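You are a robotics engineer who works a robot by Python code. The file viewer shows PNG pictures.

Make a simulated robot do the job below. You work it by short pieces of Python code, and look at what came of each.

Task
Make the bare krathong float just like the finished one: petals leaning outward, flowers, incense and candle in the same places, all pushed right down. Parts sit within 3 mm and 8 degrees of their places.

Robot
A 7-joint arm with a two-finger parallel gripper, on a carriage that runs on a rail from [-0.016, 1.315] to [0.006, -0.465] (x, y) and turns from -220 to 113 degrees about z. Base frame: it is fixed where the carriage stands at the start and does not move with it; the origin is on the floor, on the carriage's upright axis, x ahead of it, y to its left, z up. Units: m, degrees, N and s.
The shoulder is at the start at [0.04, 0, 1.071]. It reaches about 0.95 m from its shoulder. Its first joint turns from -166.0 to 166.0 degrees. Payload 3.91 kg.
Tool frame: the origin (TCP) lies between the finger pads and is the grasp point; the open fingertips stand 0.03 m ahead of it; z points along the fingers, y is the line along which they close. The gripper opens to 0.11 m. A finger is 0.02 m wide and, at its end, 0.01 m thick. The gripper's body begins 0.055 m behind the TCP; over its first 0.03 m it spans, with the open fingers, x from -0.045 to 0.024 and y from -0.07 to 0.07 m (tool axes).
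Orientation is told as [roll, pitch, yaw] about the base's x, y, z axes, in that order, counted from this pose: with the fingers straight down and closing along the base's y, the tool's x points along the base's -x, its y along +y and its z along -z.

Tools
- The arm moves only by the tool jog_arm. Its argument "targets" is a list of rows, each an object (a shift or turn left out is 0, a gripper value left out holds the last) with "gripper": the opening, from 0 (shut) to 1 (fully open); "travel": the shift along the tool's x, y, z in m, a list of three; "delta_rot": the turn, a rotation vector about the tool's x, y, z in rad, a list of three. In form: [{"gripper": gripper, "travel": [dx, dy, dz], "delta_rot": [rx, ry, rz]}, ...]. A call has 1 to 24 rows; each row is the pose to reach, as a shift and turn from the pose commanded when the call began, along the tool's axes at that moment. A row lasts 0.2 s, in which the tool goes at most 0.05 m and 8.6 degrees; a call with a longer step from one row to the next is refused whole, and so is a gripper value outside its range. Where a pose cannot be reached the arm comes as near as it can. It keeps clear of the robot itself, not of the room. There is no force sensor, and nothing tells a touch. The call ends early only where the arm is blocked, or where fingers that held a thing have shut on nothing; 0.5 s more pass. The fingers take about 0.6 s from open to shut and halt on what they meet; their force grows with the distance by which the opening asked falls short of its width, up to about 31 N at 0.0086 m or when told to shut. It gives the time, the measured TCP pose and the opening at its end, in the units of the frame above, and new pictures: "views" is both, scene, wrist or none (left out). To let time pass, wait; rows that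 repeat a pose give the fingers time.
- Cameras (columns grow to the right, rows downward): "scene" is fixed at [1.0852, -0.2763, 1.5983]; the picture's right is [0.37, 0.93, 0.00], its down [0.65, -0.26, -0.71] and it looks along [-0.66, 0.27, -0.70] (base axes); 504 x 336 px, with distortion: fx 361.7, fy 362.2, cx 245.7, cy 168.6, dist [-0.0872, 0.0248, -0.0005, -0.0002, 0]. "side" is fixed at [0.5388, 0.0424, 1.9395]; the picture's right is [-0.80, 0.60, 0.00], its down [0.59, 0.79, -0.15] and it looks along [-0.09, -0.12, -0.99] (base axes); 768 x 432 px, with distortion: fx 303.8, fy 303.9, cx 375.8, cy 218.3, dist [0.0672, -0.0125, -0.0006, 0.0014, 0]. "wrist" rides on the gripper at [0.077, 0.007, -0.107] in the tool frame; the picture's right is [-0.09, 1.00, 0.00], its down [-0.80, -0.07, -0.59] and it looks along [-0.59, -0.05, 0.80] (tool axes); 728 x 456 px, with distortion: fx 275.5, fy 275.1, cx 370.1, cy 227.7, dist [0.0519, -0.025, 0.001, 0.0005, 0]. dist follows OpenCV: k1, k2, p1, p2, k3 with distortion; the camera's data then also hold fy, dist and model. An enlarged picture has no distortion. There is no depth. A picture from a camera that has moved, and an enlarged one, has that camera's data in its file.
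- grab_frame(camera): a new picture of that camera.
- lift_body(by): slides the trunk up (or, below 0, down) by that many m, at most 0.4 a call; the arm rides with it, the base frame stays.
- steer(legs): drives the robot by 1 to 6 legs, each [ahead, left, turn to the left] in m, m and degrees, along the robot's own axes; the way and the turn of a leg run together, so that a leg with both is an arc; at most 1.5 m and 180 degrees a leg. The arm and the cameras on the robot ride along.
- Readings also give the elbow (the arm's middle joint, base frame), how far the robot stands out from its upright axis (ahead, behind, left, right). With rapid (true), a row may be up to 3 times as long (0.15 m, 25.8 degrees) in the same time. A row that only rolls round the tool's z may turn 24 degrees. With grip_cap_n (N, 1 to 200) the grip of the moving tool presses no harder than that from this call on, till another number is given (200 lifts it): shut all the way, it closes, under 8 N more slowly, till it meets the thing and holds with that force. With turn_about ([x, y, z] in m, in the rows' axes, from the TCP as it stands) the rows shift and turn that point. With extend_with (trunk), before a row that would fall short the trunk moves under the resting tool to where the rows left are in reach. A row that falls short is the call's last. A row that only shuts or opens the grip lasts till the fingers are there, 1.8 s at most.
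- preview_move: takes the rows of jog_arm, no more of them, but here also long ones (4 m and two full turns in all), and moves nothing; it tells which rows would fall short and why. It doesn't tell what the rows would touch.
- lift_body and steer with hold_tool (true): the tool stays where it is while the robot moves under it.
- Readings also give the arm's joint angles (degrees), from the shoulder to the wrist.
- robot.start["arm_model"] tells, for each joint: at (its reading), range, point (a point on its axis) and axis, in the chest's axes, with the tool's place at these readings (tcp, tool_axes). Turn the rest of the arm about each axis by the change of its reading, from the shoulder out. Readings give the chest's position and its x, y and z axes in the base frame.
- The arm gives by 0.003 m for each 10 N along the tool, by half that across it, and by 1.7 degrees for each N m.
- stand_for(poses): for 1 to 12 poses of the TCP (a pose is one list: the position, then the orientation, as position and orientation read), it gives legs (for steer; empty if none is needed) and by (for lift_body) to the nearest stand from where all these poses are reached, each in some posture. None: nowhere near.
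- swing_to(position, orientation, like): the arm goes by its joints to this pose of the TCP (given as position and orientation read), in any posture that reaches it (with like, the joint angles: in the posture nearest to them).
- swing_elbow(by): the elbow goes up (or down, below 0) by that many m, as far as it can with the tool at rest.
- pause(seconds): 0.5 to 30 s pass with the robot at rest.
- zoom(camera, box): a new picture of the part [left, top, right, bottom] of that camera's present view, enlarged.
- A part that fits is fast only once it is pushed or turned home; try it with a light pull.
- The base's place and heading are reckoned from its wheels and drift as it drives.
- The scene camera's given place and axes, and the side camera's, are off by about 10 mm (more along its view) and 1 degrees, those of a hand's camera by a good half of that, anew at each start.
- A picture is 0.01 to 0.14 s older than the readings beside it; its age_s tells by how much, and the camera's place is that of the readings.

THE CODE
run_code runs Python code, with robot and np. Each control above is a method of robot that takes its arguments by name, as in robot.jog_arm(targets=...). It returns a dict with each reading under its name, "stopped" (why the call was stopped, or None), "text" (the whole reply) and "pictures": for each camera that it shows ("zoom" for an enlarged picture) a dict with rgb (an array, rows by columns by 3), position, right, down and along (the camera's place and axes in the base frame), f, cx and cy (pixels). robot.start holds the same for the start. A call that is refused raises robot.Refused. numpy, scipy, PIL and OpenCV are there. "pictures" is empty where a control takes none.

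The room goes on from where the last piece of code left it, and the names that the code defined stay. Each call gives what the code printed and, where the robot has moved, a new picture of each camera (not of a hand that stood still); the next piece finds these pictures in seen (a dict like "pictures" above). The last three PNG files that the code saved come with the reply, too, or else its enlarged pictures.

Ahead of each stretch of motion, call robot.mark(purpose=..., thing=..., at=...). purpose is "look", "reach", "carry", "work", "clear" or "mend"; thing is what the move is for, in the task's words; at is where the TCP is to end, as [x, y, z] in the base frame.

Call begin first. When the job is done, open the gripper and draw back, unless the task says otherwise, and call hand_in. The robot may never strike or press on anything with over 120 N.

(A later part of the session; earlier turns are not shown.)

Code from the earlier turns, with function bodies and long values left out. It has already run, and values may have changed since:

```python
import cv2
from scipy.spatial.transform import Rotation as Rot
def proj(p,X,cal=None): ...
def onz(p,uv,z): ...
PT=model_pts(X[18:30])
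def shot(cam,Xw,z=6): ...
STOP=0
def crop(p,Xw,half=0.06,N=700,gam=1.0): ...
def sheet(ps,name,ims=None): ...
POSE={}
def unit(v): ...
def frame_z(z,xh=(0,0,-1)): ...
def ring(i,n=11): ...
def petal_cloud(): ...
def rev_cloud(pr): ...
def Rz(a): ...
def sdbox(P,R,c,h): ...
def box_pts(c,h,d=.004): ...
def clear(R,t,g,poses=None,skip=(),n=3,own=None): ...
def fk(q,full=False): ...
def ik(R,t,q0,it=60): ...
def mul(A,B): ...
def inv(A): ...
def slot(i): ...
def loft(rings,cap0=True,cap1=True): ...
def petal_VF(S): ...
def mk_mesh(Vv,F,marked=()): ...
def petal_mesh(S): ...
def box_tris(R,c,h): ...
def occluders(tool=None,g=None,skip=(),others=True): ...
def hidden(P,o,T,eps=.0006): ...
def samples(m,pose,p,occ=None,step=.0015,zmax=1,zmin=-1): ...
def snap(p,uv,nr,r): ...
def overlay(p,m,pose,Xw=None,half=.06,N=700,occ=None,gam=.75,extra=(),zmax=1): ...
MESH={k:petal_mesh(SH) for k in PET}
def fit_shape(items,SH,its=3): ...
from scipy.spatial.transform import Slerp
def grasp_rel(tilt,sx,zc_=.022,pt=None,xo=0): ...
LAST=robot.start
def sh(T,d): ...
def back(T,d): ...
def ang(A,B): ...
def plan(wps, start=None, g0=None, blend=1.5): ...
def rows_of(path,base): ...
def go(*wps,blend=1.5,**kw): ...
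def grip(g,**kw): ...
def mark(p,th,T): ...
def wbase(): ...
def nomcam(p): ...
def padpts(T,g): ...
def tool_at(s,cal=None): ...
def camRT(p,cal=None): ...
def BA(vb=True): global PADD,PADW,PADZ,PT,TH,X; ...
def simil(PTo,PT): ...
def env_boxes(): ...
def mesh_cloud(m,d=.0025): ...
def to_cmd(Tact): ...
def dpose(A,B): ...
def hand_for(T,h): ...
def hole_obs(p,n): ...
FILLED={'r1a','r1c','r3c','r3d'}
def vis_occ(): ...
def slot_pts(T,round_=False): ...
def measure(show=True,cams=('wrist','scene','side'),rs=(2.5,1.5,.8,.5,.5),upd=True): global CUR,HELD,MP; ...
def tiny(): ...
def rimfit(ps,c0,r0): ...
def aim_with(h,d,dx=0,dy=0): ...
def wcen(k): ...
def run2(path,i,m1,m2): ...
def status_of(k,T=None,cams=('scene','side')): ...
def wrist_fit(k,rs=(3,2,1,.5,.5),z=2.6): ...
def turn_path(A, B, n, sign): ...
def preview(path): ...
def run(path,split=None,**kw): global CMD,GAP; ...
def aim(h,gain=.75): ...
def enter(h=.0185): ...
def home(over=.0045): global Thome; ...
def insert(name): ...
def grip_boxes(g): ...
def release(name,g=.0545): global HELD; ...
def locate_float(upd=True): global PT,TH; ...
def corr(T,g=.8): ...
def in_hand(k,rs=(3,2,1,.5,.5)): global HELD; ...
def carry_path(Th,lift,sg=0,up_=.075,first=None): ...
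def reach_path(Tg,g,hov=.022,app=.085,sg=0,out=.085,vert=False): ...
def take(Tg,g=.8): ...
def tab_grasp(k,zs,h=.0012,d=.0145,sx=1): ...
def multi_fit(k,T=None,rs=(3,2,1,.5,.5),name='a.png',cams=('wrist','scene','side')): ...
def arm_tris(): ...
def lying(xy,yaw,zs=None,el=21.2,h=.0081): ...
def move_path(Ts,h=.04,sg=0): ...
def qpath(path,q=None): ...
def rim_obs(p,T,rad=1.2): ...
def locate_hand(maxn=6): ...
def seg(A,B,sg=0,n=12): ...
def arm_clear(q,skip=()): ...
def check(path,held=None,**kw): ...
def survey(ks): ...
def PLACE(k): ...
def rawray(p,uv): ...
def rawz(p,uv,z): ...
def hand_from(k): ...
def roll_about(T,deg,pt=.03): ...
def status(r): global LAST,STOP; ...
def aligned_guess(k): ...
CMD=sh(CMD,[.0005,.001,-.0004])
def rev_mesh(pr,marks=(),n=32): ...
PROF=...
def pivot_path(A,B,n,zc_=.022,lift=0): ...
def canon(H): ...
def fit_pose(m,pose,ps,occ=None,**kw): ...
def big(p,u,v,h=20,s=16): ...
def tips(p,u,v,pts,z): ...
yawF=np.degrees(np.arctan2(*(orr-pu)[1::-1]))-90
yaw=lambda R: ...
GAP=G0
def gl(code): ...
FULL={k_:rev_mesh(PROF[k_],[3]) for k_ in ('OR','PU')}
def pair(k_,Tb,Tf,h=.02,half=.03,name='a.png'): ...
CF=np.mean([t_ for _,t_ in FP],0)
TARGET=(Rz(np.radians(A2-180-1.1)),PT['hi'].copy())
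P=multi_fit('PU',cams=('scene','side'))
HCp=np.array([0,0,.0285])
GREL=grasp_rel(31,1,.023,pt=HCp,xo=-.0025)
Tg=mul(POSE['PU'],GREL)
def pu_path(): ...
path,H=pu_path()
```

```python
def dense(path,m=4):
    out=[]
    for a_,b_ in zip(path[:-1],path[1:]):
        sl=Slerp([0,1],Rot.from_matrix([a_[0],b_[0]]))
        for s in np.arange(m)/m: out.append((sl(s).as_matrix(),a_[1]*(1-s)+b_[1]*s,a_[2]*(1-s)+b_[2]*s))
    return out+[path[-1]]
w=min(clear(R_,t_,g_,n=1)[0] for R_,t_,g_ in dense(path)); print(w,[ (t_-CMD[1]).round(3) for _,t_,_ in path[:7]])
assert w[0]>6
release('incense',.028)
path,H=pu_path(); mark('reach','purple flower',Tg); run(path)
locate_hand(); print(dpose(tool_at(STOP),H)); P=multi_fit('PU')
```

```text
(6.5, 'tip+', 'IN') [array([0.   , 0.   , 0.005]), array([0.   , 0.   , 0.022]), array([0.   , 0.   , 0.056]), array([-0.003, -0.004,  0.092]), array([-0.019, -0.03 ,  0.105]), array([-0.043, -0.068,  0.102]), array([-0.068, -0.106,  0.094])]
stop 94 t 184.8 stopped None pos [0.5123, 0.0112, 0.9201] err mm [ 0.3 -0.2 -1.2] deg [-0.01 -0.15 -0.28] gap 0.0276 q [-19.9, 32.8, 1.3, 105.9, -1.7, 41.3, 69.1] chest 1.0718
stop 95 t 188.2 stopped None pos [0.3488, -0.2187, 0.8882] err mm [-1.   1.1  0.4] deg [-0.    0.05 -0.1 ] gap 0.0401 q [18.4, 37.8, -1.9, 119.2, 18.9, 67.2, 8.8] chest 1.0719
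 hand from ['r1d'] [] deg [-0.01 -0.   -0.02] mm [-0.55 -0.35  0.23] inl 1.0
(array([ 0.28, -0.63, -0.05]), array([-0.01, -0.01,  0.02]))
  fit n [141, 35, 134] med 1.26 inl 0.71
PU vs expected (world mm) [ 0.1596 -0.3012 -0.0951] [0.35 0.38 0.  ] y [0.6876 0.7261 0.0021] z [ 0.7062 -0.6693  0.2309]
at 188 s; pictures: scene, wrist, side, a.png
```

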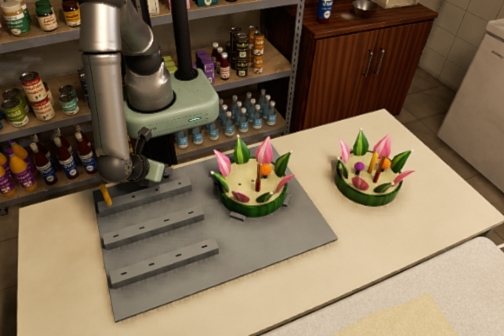

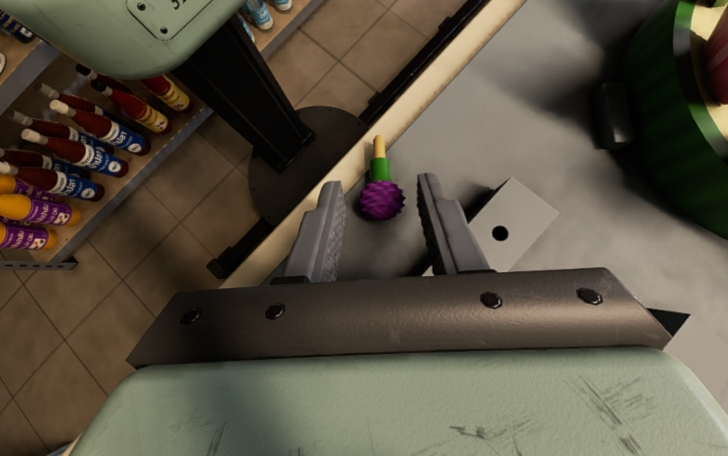

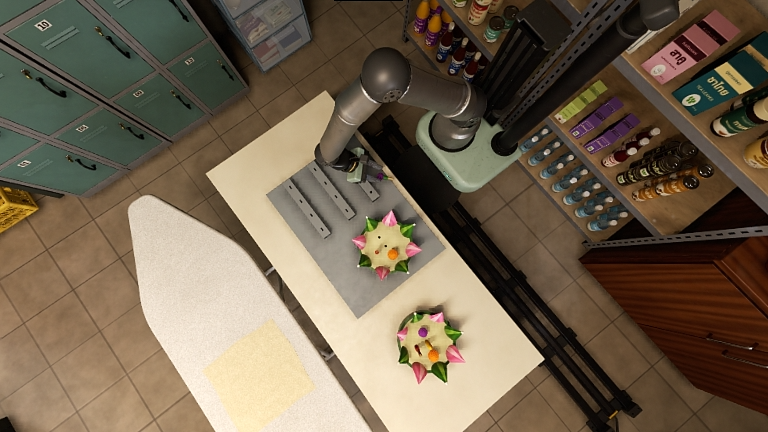

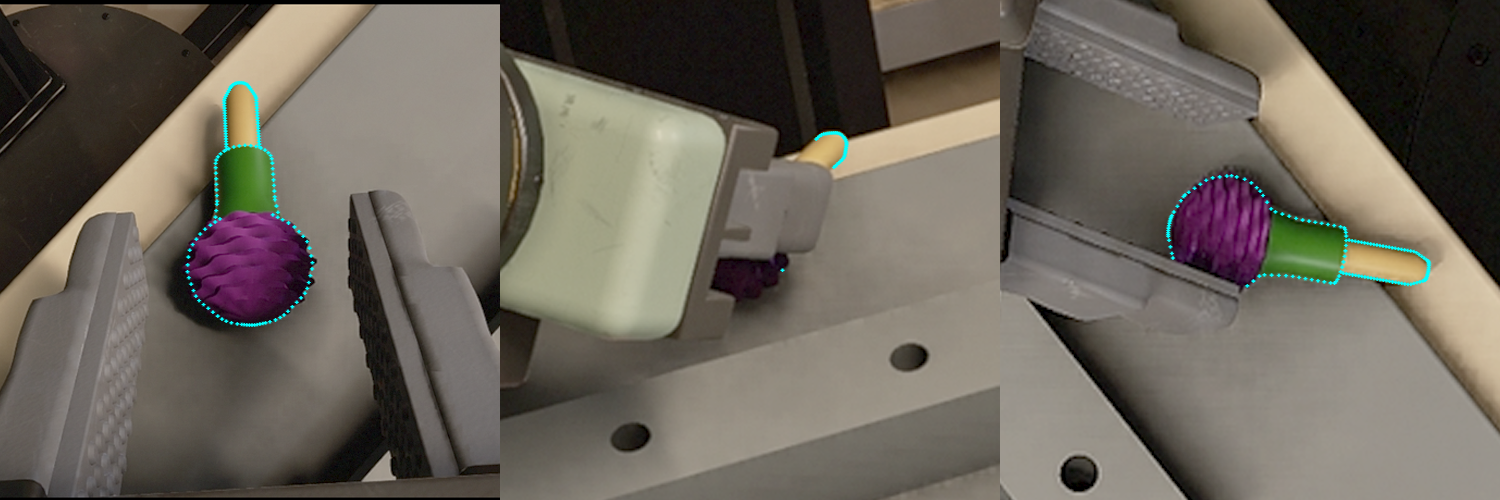

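```python
Tg=mul(P,GREL); POSE['PU']=P; Tc=corr(Tg,.8)
path=plan([(Tc,.036,.05)],blend=.8)+[(Tc[0],Tc[1],0.)]; check(path[:-1],own='PU')
run(path)
MESH['PU']=rev_mesh(PROF['PU'],[3])
locate_hand(); print(dpose(tool_at(STOP),Tg)); P=multi_fit('PU')
HELD=('PU',canon(mul(inv(tool_at(STOP)),P))); print(dpose(HELD[1],inv(GREL)), HELD[1][1]+HELD[1][0]@HCp)
locate_float()
pair('IN',(np.eye(3),PT['hi']),(np.eye(3),CF+Rz(np.radians(yawF))@[.038,0,0]),h=.05,half=.05,name='b.png')
```

```text
rows 4 ik err 0.0 q [ 18.  41.  -1. 120.  20.  64.   8.] [((1.4, 3), ('tip-', 'board')), ((1.5, 3), ('tip+', 'board')), ((7.1, 3), ('fin+', 'rack1')), ((13.6, 3), ('box', 'rack1')), ((14.6, 1), ('tip+', 'rack1'))]
   arm (43, 'CA') max dq 1.0
stop 96 t 189.9 stopped None pos [0.3419, -0.2125, 0.8634] err mm [-2.2  1.8  0.6] deg [-0.29  0.07 -0.12] gap 0.0237 q [18.3, 40.8, -1.4, 120.0, 20.0, 63.7, 8.0] chest 1.0719
 hand from ['r1d'] [] deg [ 0.   -0.01 -0.01] mm [-1.15  1.14  0.8 ] inl 1.0
(array([1.48, 0.55, 0.64]), array([-0.01, -0.  , -0.  ]))
  fit n [118, 65, 117] med 1.0 inl 0.74
PU vs expected (world mm) [0.102  0.9799 0.5139] [0.81 0.18 0.  ] y [0.6975 0.7166 0.0054] z [ 0.6969 -0.68    0.2279]
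(array([0.3 , 0.23, 0.85]), array([ 0.8 ,  0.18, -0.  ])) [-0.0033 -0.0002  0.0225]
float shift mm [-1.26  1.28] deg -1.19 n 4 maxres 0.7
at 190 s; pictures: scene, wrist, side, a.png, b.png
```

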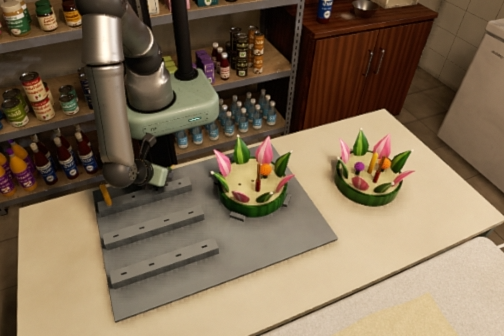

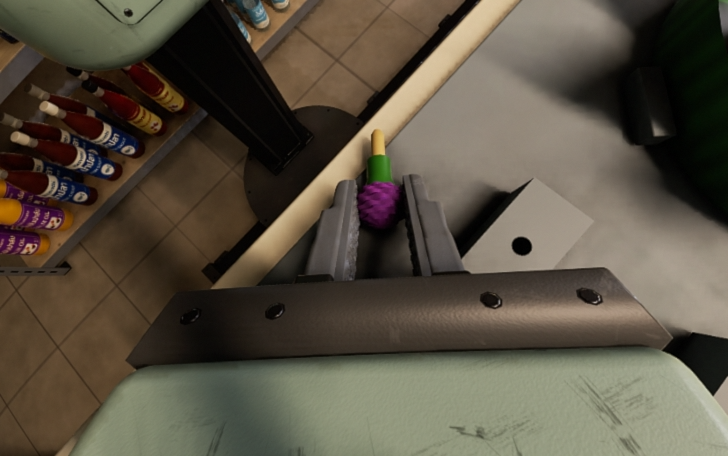

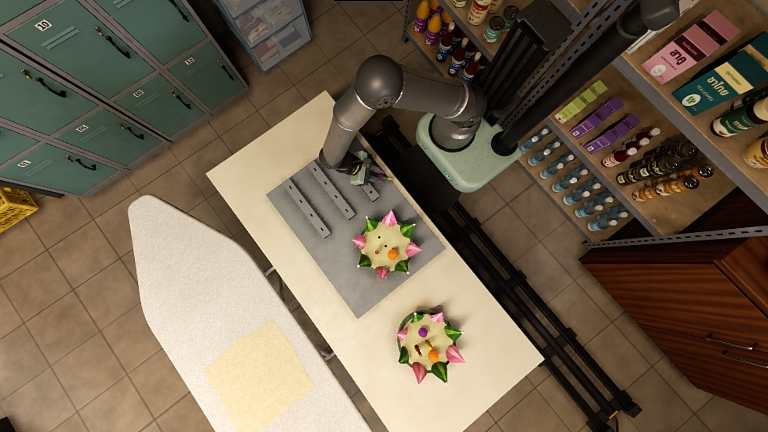

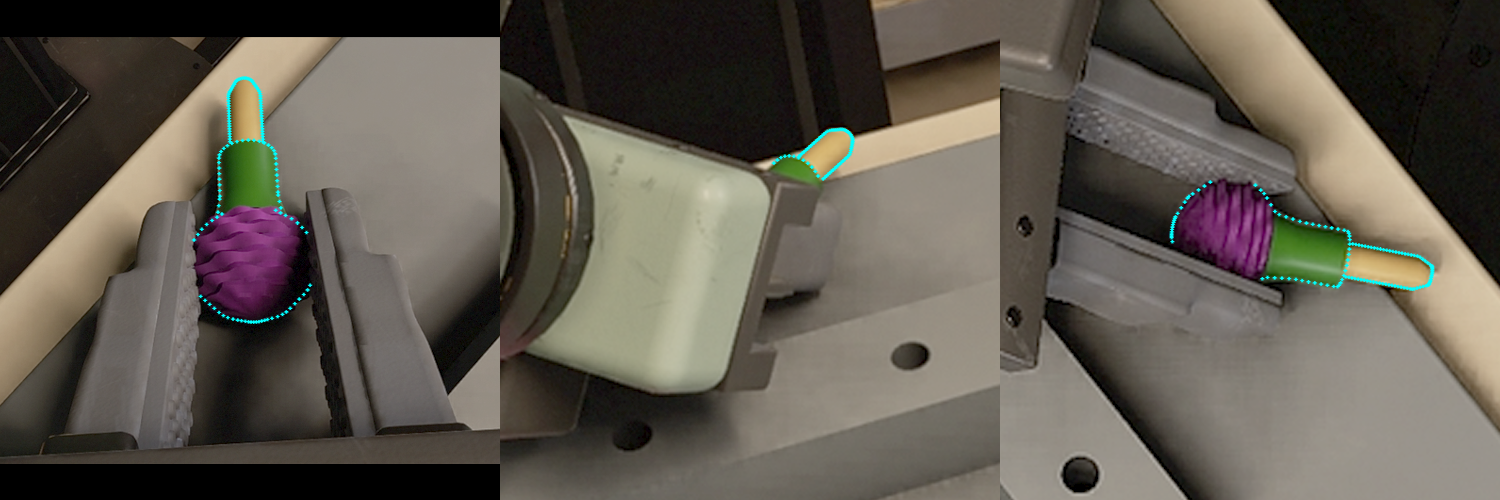

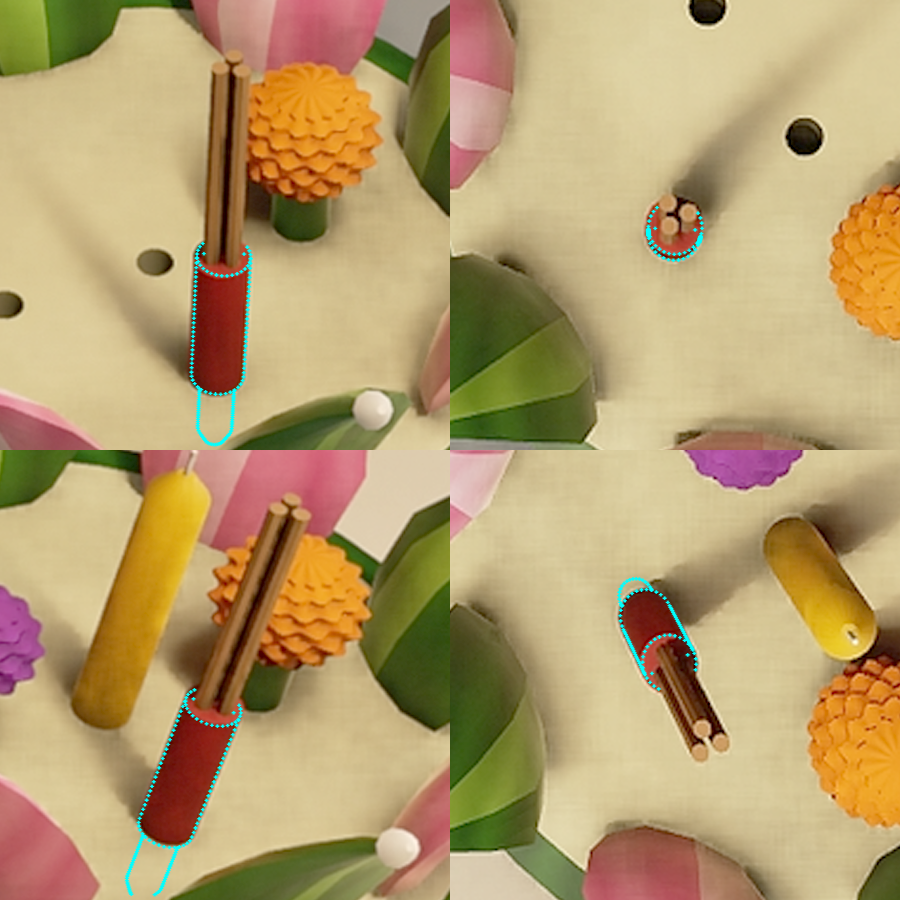

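```python
for az in range(-62,-34,4):
    Tp=hand_for((Rz(np.radians(az)),PT['hp']),0); print(az,[clear(*sh(Tp,[0,0,h]),.034,skip=['PU'],n=2) for h in (-.003,.03)])
TARGET=(Rz(np.radians(-49)),PT['hp'].copy()); Th=hand_for(TARGET,.028)
def carry_pu():
    A=sh(CMD,[0,0,.035]); B=sh(Th,[0,0,.085]); pp=pivot_path(A,B,8)
    a_=A[1]+A[0][:,2]*.022; b_=B[1]+B[0][:,2]*.022; out=[]
    for (R_,_),s in zip(pp,np.linspace(0,1,9)[1:]):
        u=s**1.5; p_=a_*(1-u)+b_*u; p_[2]=a_[2]+(b_[2]+.012-a_[2])*np.sin(min(s/.8,1.25)*np.pi/2); out.append((R_,p_-R_[:,2]*.022))
    return plan([(sh(CMD,[0,0,.012]),None,.06),(A,None,.15)]+[(T,None,.22) for T in out]+[(sh(Th,[0,0,.025]),None,.15),(Th,None,.07)])
path=carry_pu(); check(dense(path,3),HELD,gap=.025,n=4); preview(path); print(len(path)); tiny()
```

```text
-62 [[(3.0, 'body', 'IN'), (11.0, 'cam', 'P2')], [(14.5, 'fin+', 'IN'), (19.6, 'tip+', 'IN')]]
-58 [[(6.4, 'body', 'IN'), (8.7, 'cam', 'P2')], [(15.5, 'fin+', 'IN'), (20.4, 'tip+', 'IN')]]
-54 [[(8.6, 'cam', 'P2'), (10.0, 'body', 'IN')], [(16.3, 'fin+', 'IN'), (20.7, 'tip+', 'IN')]]
-50 [[(8.9, 'cam', 'P2'), (11.3, 'tip-', 'G1')], [(16.8, 'fin+', 'IN'), (21.3, 'tip+', 'IN')]]
-46 [[(9.8, 'cam', 'P2'), (10.3, 'tip-', 'G1')], [(17.4, 'fin+', 'IN'), (21.9, 'tip+', 'IN')]]
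-42 [[(9.3, 'tip-', 'G1'), (11.8, 'tip+', 'float')], [(18.1, 'fin+', 'IN'), (21.9, 'tip+', 'IN')]]
-38 [[(8.5, 'tip-', 'G1'), (11.8, 'tip+', 'float')], [(19.2, 'fin+', 'IN'), (21.7, 'tip+', 'IN')]]
rows 49 ik err 0.0 q [-30.  25.   5. 122. -52.  44. 125.] [((5.3, 0), ('tip-', 'board')), ((5.4, 0), ('tip+', 'board')), ((12.3, 0), ('fin+', 'rack1')), ((17.5, 0), ('box', 'rack1')), ((20.2, 1), ('tip+', 'rack1')), ((21.4, 41), ('fin+', 'IN')), ((25.5, 48), ('tip+', 'IN'))]
   arm (46, 'CA') max dq 5.0
every row is in reach
17
at 190 s; pictures: scene, wrist, side, t.png
```

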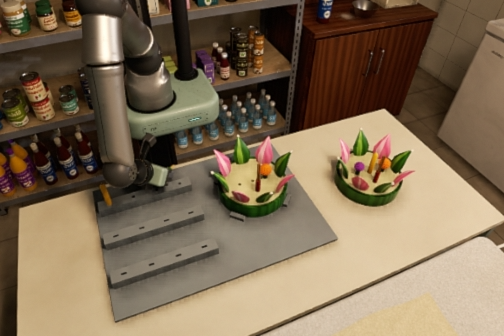

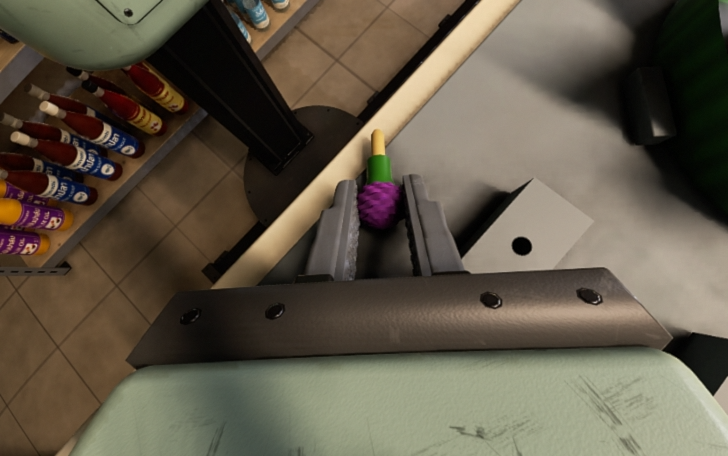

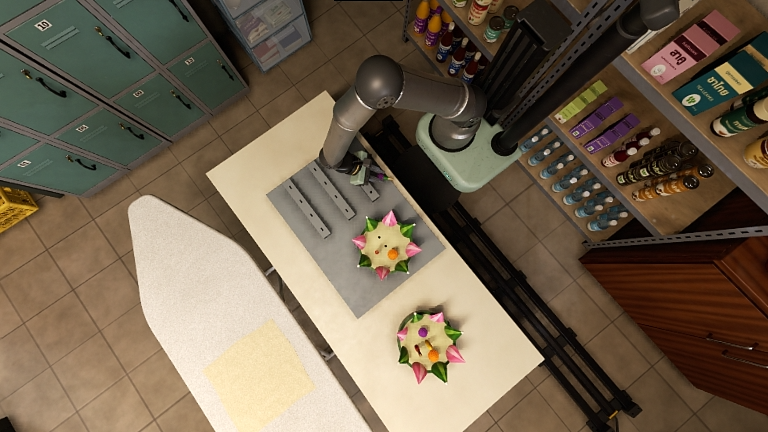

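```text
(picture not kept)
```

```python
TARGET=(Rz(np.radians(-46)),PT['hp'].copy()); Th=hand_for(TARGET,.028)
path=carry_pu(); check(dense(path,2),HELD,gap=.025,n=4)
mark('carry','purple flower',hand_for(TARGET,0)); run(path)
locate_hand(); measure()
def wire(p,T,g,names=None):
    im=p['rgb'].copy()
    for b_,(c_,h_) in grip_boxes(g).items():
        if names and b_ not in names: continue
        S=np.array([[i,j,l] for i in(-1,1) for j in(-1,1) for l in(-1,1)]); U=proj(p,(c_+S*h_)@T[0].T+T[1])
        for i in range(8):
            for j in range(i):
                if abs(S[i]-S[j]).sum()==2: cv2.line(im,tuple(U[i].round().astype(int).tolist()),tuple(U[j].round().astype(int).tolist()),(0,255,255),1,cv2.LINE_AA)
    return im
T=tool_at(STOP); c=T[1]+T[0]@[.04,0,-.07]
sheet(None,'b.png',[wire(crop(shot(cm,c,3.5),c,.12,700,.7),T,.025,('cam','brk','body')) for cm in('scene','side')])
```

```text
rows 33 ik err 0.0 q [-29.  24.   5. 123. -54.  42. 124.] [((5.3, 0), ('tip-', 'board')), ((5.4, 0), ('tip+', 'board')), ((12.3, 0), ('fin+', 'rack1')), ((17.5, 0), ('box', 'rack1')), ((20.9, 1), ('tip+', 'rack1')), ((21.8, 28), ('fin+', 'IN')), ((25.9, 32), ('tip+', 'IN'))]
   arm (46, 'CA') max dq 8.0
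stop 97 t 193.7 stopped None pos [0.462, -0.0178, 0.9457] err mm [-2.  -1.5 -0.5] deg [ 0.05 -0.23 -0.16] gap 0.0237 q [-30.0, 24.5, 4.0, 122.7, -54.2, 41.6, 124.3] chest 1.0719
 hand from ['c'] [8, 17] deg [ 0.02 -0.22 -0.  ] mm [-0.71 -1.01 -0.55] inl 1.0
  fit n [135, 86, 102, 6] med 0.89 inl 0.76
 in-hand change (array([-0.85, -0.07,  0.67]), array([-0.27, -0.49, -0.  ]))
 base vs target (array([-0.5 , -1.15, 28.15]), array([-0.1 , -0.63, -0.01])) tip [-0.26 -1.19  6.15]
at 194 s; pictures: scene, wrist, side, a.png, b.png
```

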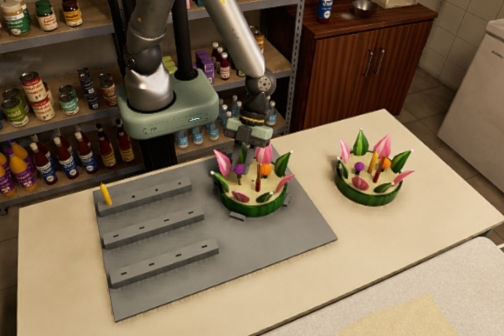

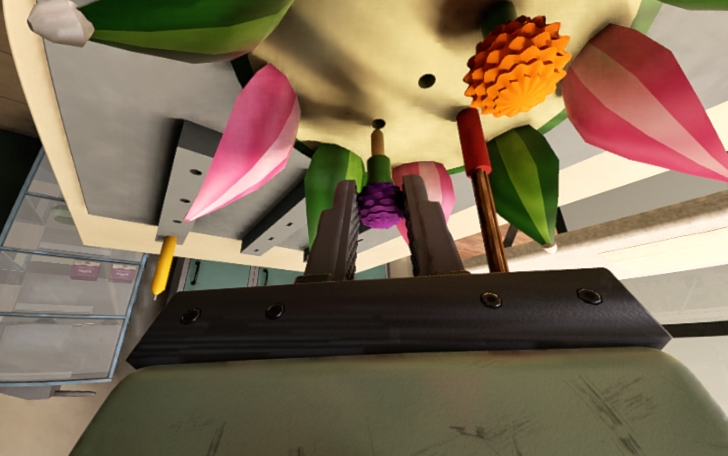

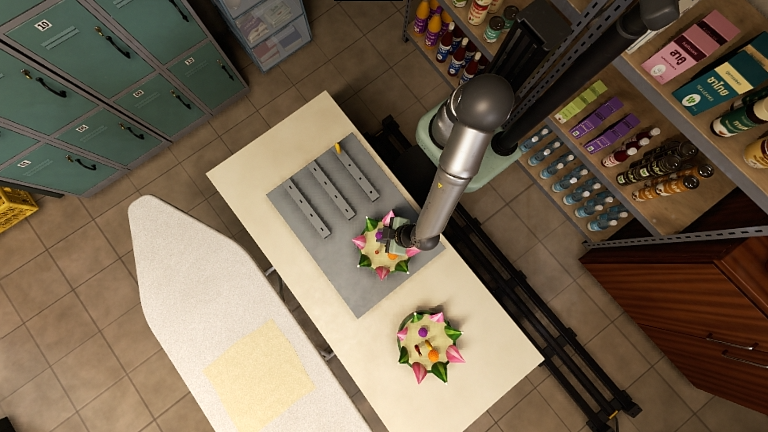

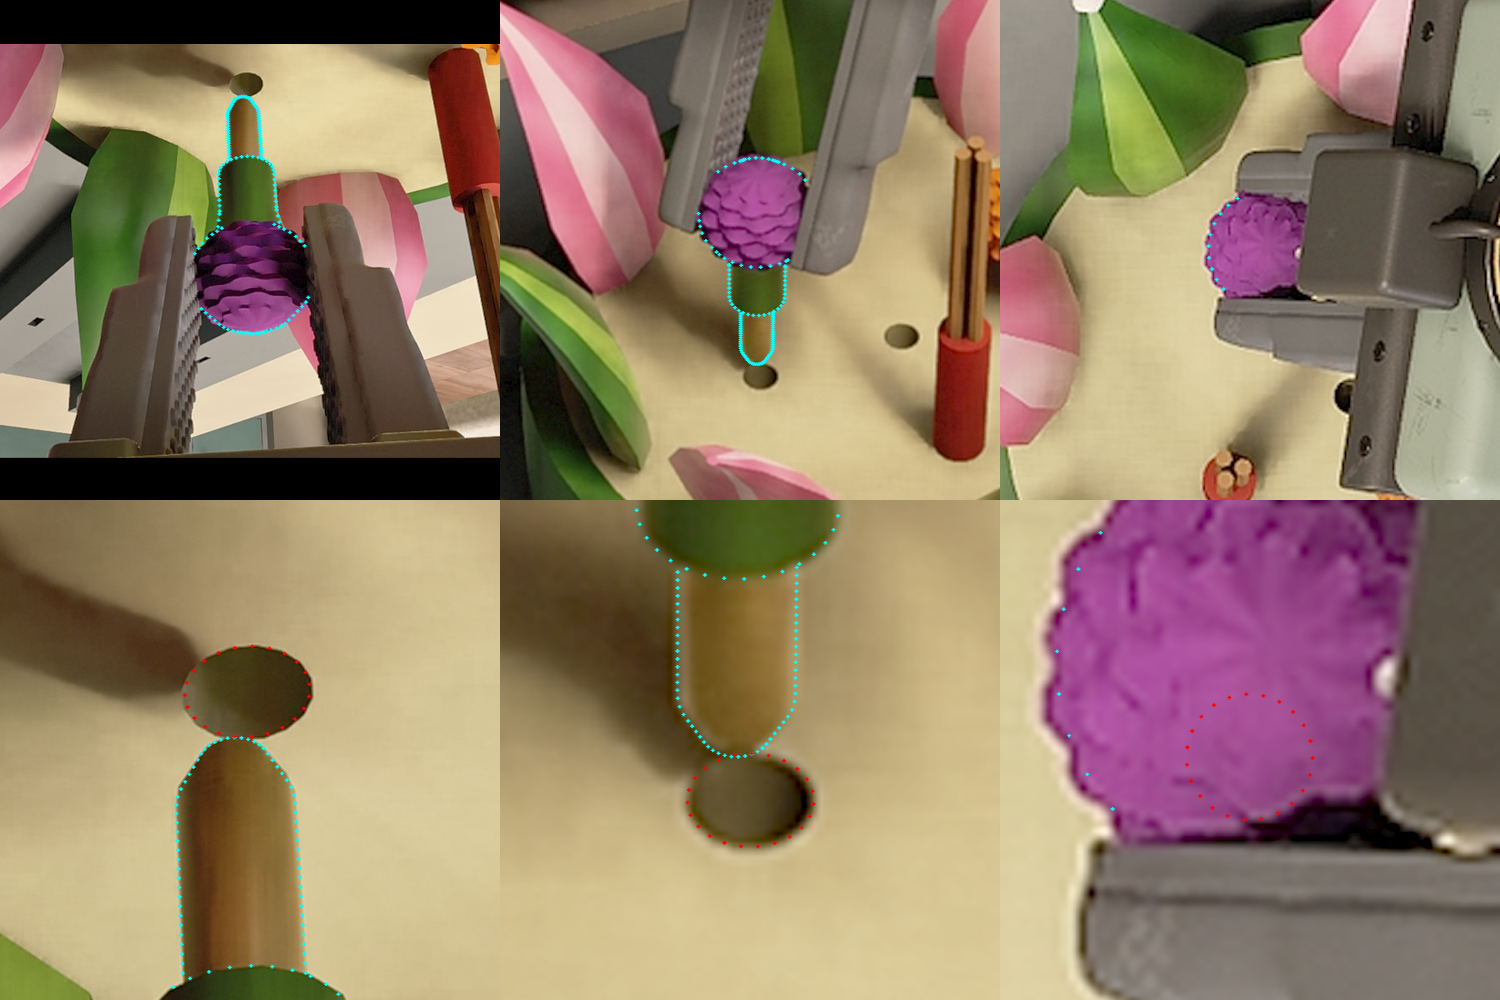

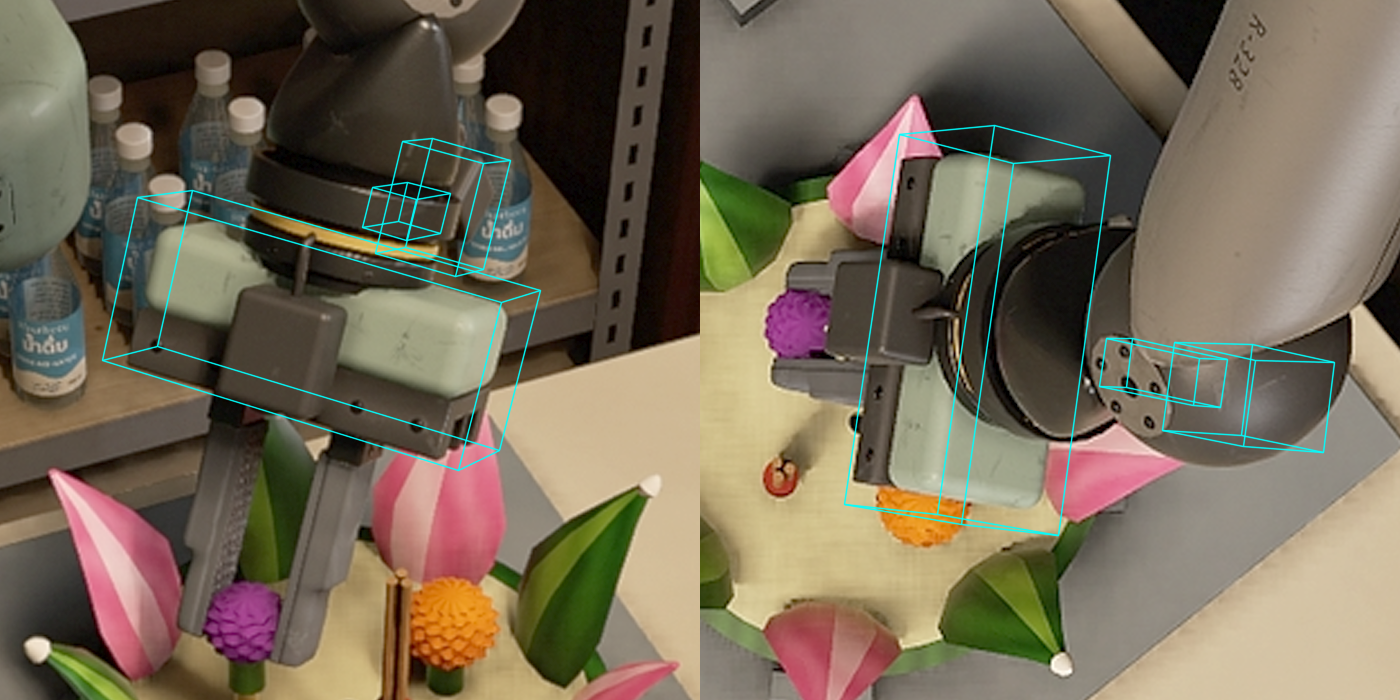

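```python
HELD=(HELD[0],canon(HELD[1])); print(clear(*hand_for(TARGET,-.003),.025,skip=['PU'],n=4))
insert('purple flower')
```

```text
[(9.7, 'cam', 'P2'), (11.4, 'tip+', 'float'), (11.7, 'tip-', 'float'), (11.9, 'tip-', 'G1')]
stop 98 t 194.7 stopped None pos [0.4644, -0.016, 0.9369] err mm [-0.8  0.5  0.2] deg [-0.25 -0.25 -0.01] gap 0.0237 q [-30.0, 25.8, 3.8, 122.3, -54.5, 40.8, 124.7] chest 1.0719
 hand from ['c'] [8, 16] deg [-0.34 -0.14 -0.01] mm [ 0.15 -0.01  0.08] inl 0.97
  fit n [119, 69, 97, 5] med 1.05 inl 0.68
 in-hand change (array([-0.07, -0.02,  0.05]), array([0.14, 0.32, 0.  ]))
 base vs target (array([-0.11,  0.75, 19.22]), array([-0.17,  0.12, -0.  ])) tip [-0.15  0.69 -2.78]
stop 99 t 195.7 stopped None pos [0.4643, -0.0157, 0.9172] err mm [-0.4  1.1  2.8] deg [-0.41 -0.06 -0.17] gap 0.0237 q [-29.7, 28.4, 4.1, 122.7, -58.2, 39.3, 129.0] chest 1.0716
 hand from ['c'] [5, 7] deg [-0.13  0.06 -0.01] mm [ 0.17 -0.32  3.3 ] inl 1.0
  fit n [75, 46, 60, 5] med 1.48 inl 0.65
 in-hand change (array([ 0.51, -0.05, -0.14]), array([-0.77, -1.83, -0.  ]))
 base vs target (array([0.45, 0.06, 0.02]), array([-0.77, -1.54, -0.  ])) tip [  1.04  -0.24 -21.97]
at 196 s; pictures: scene, wrist, side, a.png
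```

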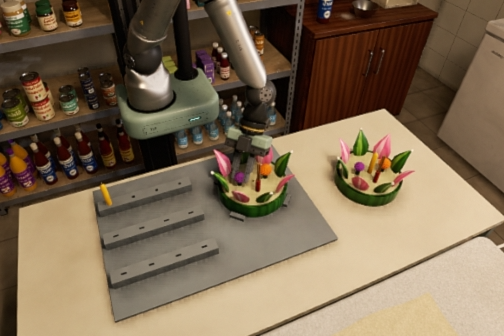

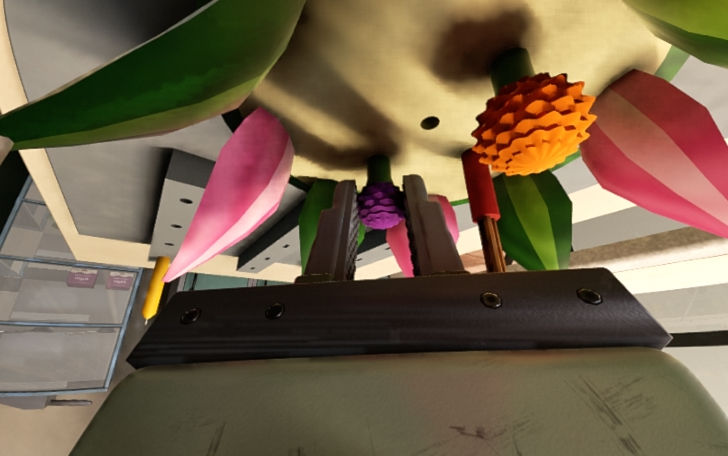

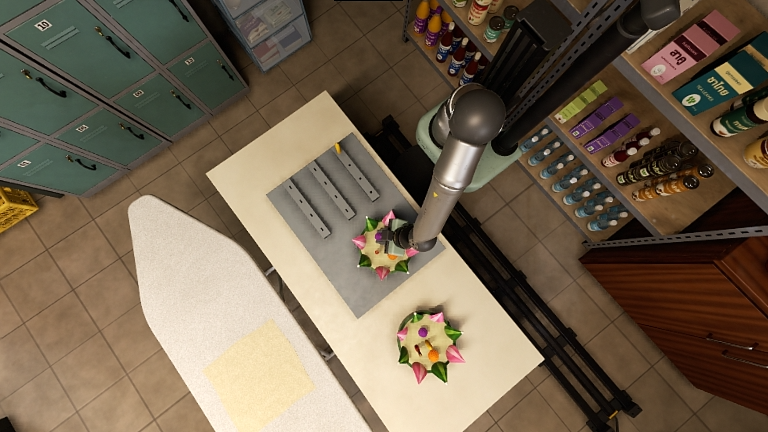

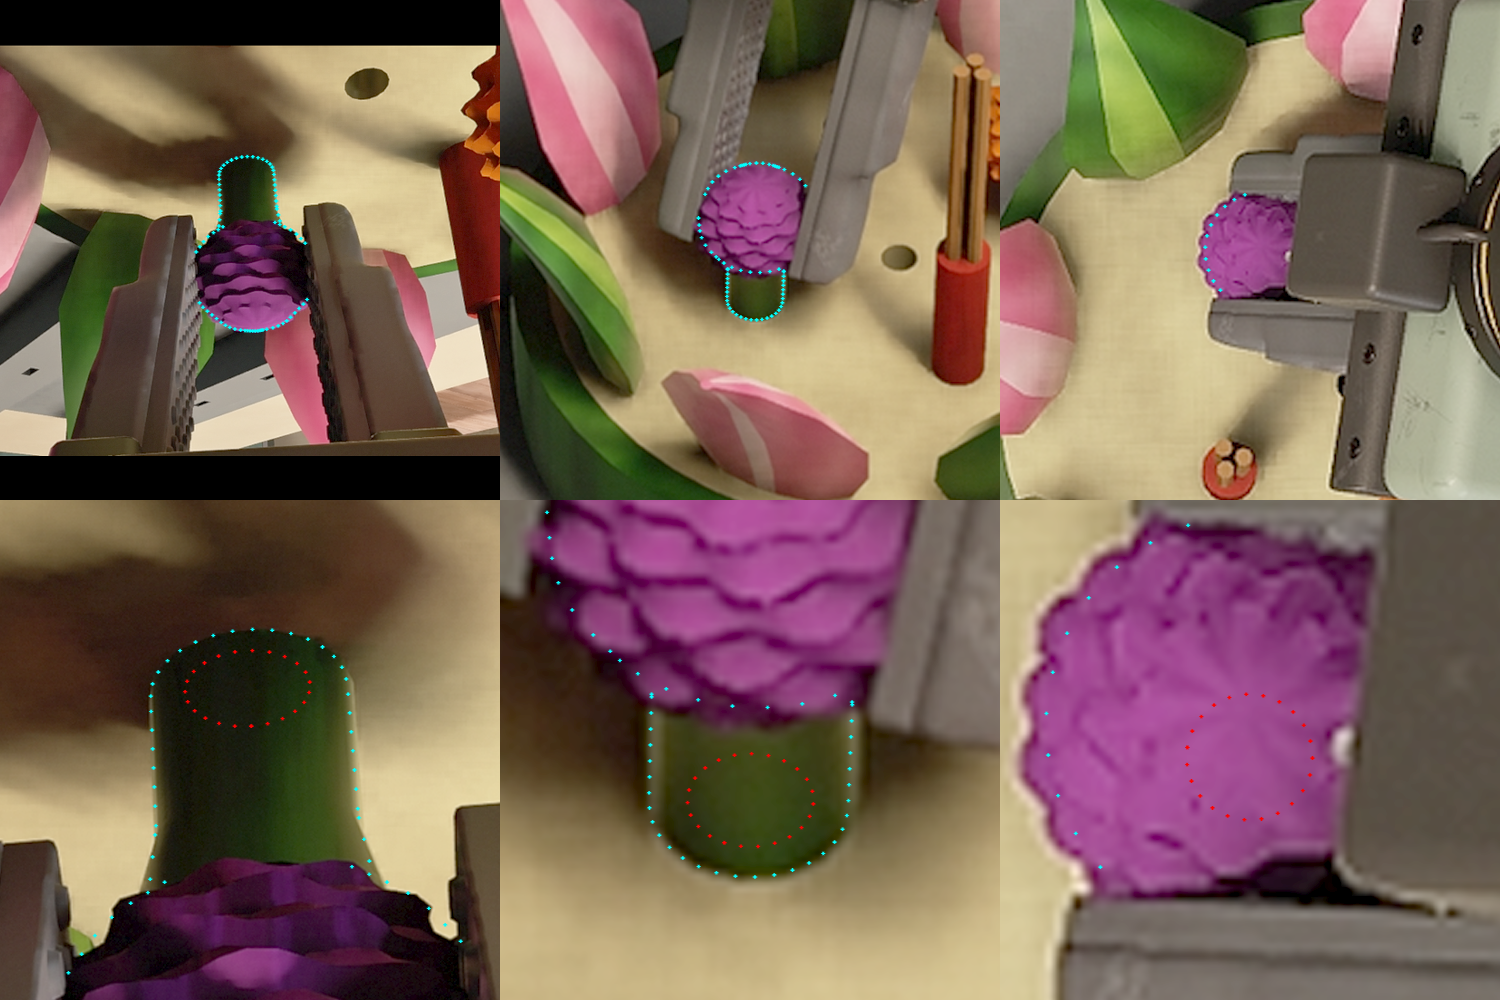

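```python
POSE['PU']=TARGET; FILLED.add('hp')
P=multi_fit('CA',cams=('scene','side')); print(P,PT['r1a'])
for hz in (.04,.045,.05):
    G=grasp_rel(0,1,0,pt=[0,0,hz+.03])
    print(hz,[(A_,clear(*sh(mul((Rz(np.radians(A_-180)),PT['c']),G),[0,0,-.002]),.028,skip=['CA'],n=1)[0]) for A_ in (110,122,134,146,160,180)])
for g in (.034,.037): print(g,clear(*tool_at(STOP),g,skip=['PU']))
```

```text
fit n [112, 121] med 0.47 inl 0.9
CA vs expected (world mm) [-0.0768 -0.1621 -0.2991] [-0.06 -0.03  0.  ] y [ 0.014   0.9999 -0.0018] z [-0.0004  0.0018  1.    ]
(array([[ 0.9999,  0.014 , -0.0004],
       [-0.014 ,  0.9999,  0.0018],
       [ 0.0005, -0.0018,  1.    ]]), array([ 0.3991, -0.3681,  0.8584])) [ 0.3991 -0.368   0.8582]
0.04 [(110, (2.8, 'fin+', 'IN')), (122, (5.7, 'fin+', 'IN')), (134, (3.4, 'tip+', 'OR')), (146, (1.0, 'tip+', 'OR')), (160, (0.2, 'tip+', 'OR')), (180, (1.0, 'tip+', 'OR'))]
0.045 [(110, (2.8, 'fin+', 'IN')), (122, (5.7, 'fin+', 'IN')), (134, (6.5, 'tip+', 'OR')), (146, (3.8, 'tip+', 'OR')), (160, (2.8, 'tip+', 'OR')), (180, (4.1, 'tip+', 'OR'))]
0.05 [(110, (2.8, 'fin+', 'IN')), (122, (5.7, 'fin+', 'IN')), (134, (9.9, 'tip+', 'OR')), (146, (7.7, 'tip+', 'OR')), (160, (7.2, 'tip+', 'OR')), (180, (7.9, 'tip+', 'OR'))]
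0.034 [(10.3, 'tip-', 'G1'), (12.1, 'cam', 'P2'), (14.4, 'tip+', 'float')]
0.037 [(9.4, 'tip-', 'G1'), (12.1, 'cam', 'P2'), (14.4, 'tip+', 'float')]
at 196 s; pictures: a.png
```

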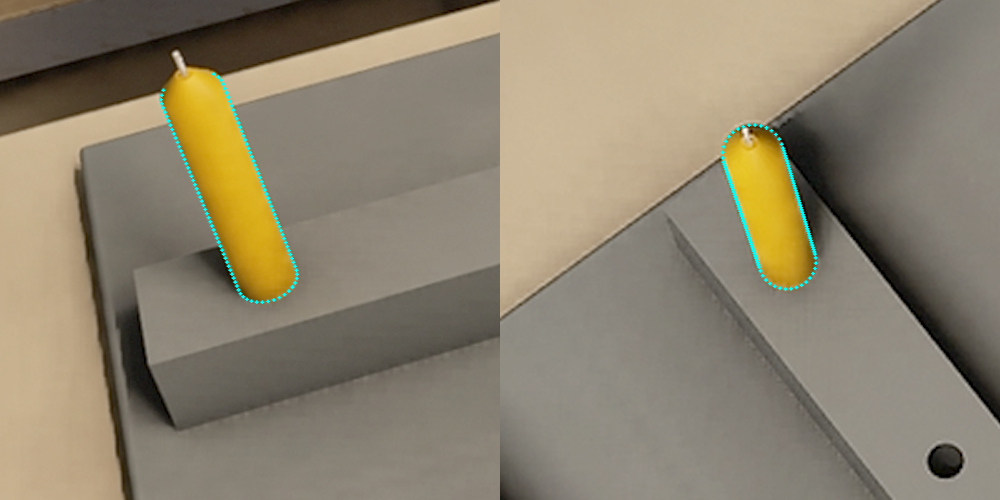

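```python
GREL=grasp_rel(0,1,0,pt=[0,0,.080]); POSE['CA']=(Rz(np.radians(135-180)),PT['r1a'].copy()); Tg=mul(POSE['CA'],GREL)
G0=GAP; GAP=.037; path=reach_path(Tg,.034,hov=.022,app=.075,out=.095); GAP=G0
check(dense(path,3),n=5); r=robot.preview_move(targets=rows_of(path,CMD)); print(r['text'][:80])
w=min(clear(R_,t_,g_,skip=['PU'],n=1)[0] for R_,t_,g_ in dense(path)); print(w); assert w[0]>7 and 'every row is in reach' in r['text']
release('purple flower',.037)
path=reach_path(Tg,.034,hov=.022,app=.075,out=.095); mark('reach','candle',Tg); run(path)
locate_hand(); print(dpose(tool_at(STOP),back(Tg,.022))); P=multi_fit('CA')
pair('PU',(np.eye(3),PT['hp']),(np.eye(3),CF+Rz(np.radians(yawF))@[0,-.038,0]),name='b.png')
```

```text
rows 43 ik err 0.0 q [ 24.  18.  -5. 124.   3.  39.  14.] [((3.9, 0), ('tip-', 'PU')), ((4.7, 0), ('tip+', 'PU')), ((10.1, 0), ('tip-', 'G1')), ((10.8, 42), ('tip+', 'CA')), ((10.8, 42), ('tip-', 'CA')), ((13.5, 0), ('cam', 'P2')), ((15.5, 1), ('fin+', 'IN')), ((19.8, 4), ('tip+', 'IN'))]
   arm (98, 'P2') max dq 5.0
every row is in reach
(10.1, 'tip-', 'G1')
stop 100 t 196.4 stopped None pos [0.4646, -0.0173, 0.9144] err mm [-0.1 -0.5 -2.4] deg [-0.32  0.28 -0.07] gap 0.0368 q [-29.3, 28.4, 4.2, 122.7, -57.6, 39.2, 128.3] chest 1.0726
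stop 101 t 199.9 stopped None pos [0.3983, -0.3669, 0.961] err mm [-0.8  1.1  0.8] deg [-0.07  0.07 -0.1 ] gap 0.0338 q [23.2, 17.8, -6.6, 123.6, 3.1, 38.8, 13.6] chest 1.0727
 hand from ['r1b', 'r2a', 'r2b', 'r2c', 'r3b', 'r3c'] [] deg [-0.02  0.18 -0.22] mm [-0.89  0.93 -0.18] inl 1.0
(array([1.29, 0.03, 0.18]), array([0.14, 0.12, 0.22]))
  fit n [117, 94, 45] med 0.59 inl 0.94
CA vs expected (world mm) [-0.0568 -0.0423  0.2276] [-0.04 -0.07  0.  ] y [ 0.7071  0.7071 -0.0007] z [-0.0003  0.0013  1.    ]
at 200 s; pictures: scene, wrist, side, a.png, b.png
```

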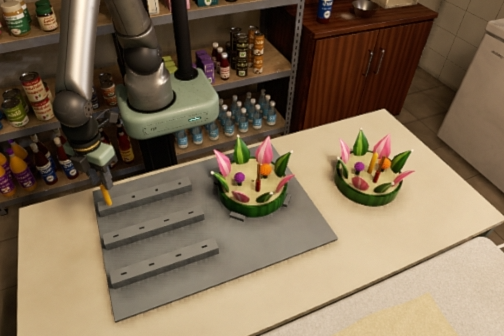

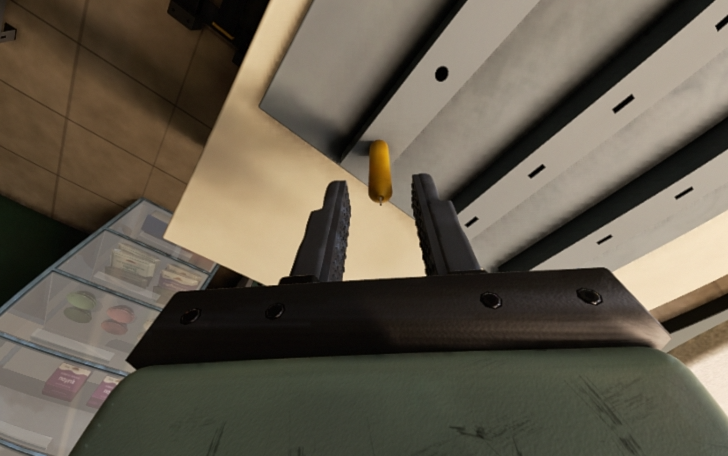

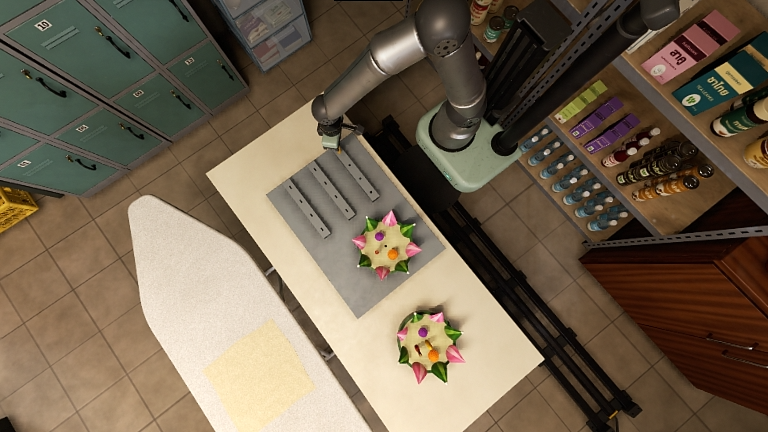

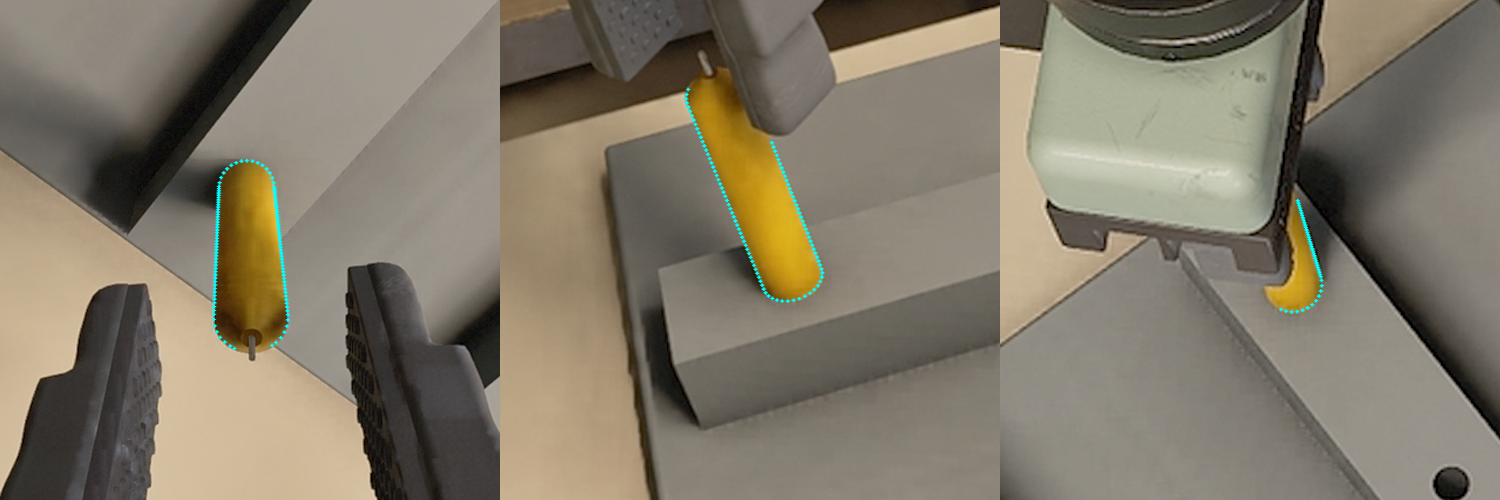

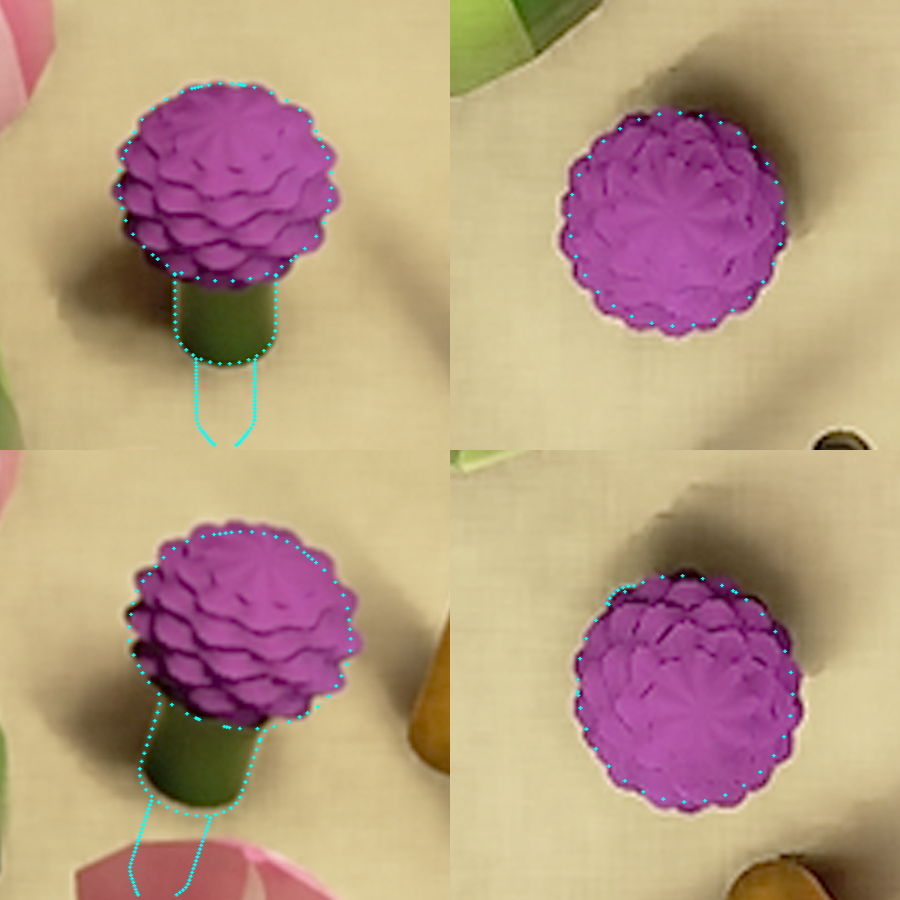

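```python
take(Tg,.8)
locate_hand(); print(dpose(tool_at(STOP),Tg)); P=multi_fit('CA')
HELD=('CA',canon(mul(inv(tool_at(STOP)),POSE['CA']))); print(HELD)
for cm in ('side','scene'):
    p=shot(cm,PT['c']); o=hole_obs(p,'c'); print(cm,None if o is None else (onz(p,o[0],PT['c'][2])-PT['c'])*1000)
TARGET=(Rz(np.radians(136-180)),PT['c'].copy()); Th=hand_for(TARGET,.027)
path=carry_path(Th,[0,0,.125],up_=.095,first=sh(CMD,[0,0,.025])); check(dense(path,3),HELD,gap=.014,n=4); r=robot.preview_move(targets=rows_of(path,CMD)); print(len(path),r['text'][:60])
```

```text
stop 102 t 201.3 stopped None pos [0.3998, -0.3681, 0.9401] err mm [-0.   0.7  1.8] deg [-0.07 -0.07 -0.2 ] gap 0.0127 q [23.5, 20.4, -6.4, 124.2, 3.7, 35.6, 13.0] chest 1.0727
 hand from ['r1b', 'r2a', 'r2b', 'r2c', 'r3b', 'r3c'] [] deg [-0.09  0.04 -0.24] mm [-0.89  0.17  1.11] inl 1.0
(array([-0.29, -0.53, -1.25]), array([ 0.09, -0.03,  0.24]))
  fit n [92, 85, 34] med 0.56 inl 0.87
CA vs expected (world mm) [ 0.0008 -0.1123  0.1181] [ 0.38 -0.12  0.  ] y [0.7071 0.7071 0.0067] z [-0.0062 -0.0032  1.    ]
('CA', (array([[-1.    , -0.    , -0.0006],
       [ 0.    ,  1.    , -0.0016],
       [ 0.0006, -0.0016, -1.    ]]), array([0.0003, 0.0007, 0.0813])))
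side [-0.0262 -0.0073  0.    ]
scene [ 0.143   0.0616 -0.    ]
rows 55 ik err 0.0 q [-12.  23.  13. 111.  -7.  46.  73.] [((13.8, 54), ('fin+', 'IN')), ((14.6, 54), ('held', 'OR')), ((15.1, 50), ('tip+', 'IN')), ((17.1, 54), ('held', 'PU')), ((25.1, 49), ('held', 'IN')), ((28.9, 32), ('held', 'G1')), ((33.5, 48), ('tip-', 'IN'))]
   arm (161, 'IN') max dq 2.0
19 every row is in reach
at 201 s; pictures: scene, wrist, side, a.png
```

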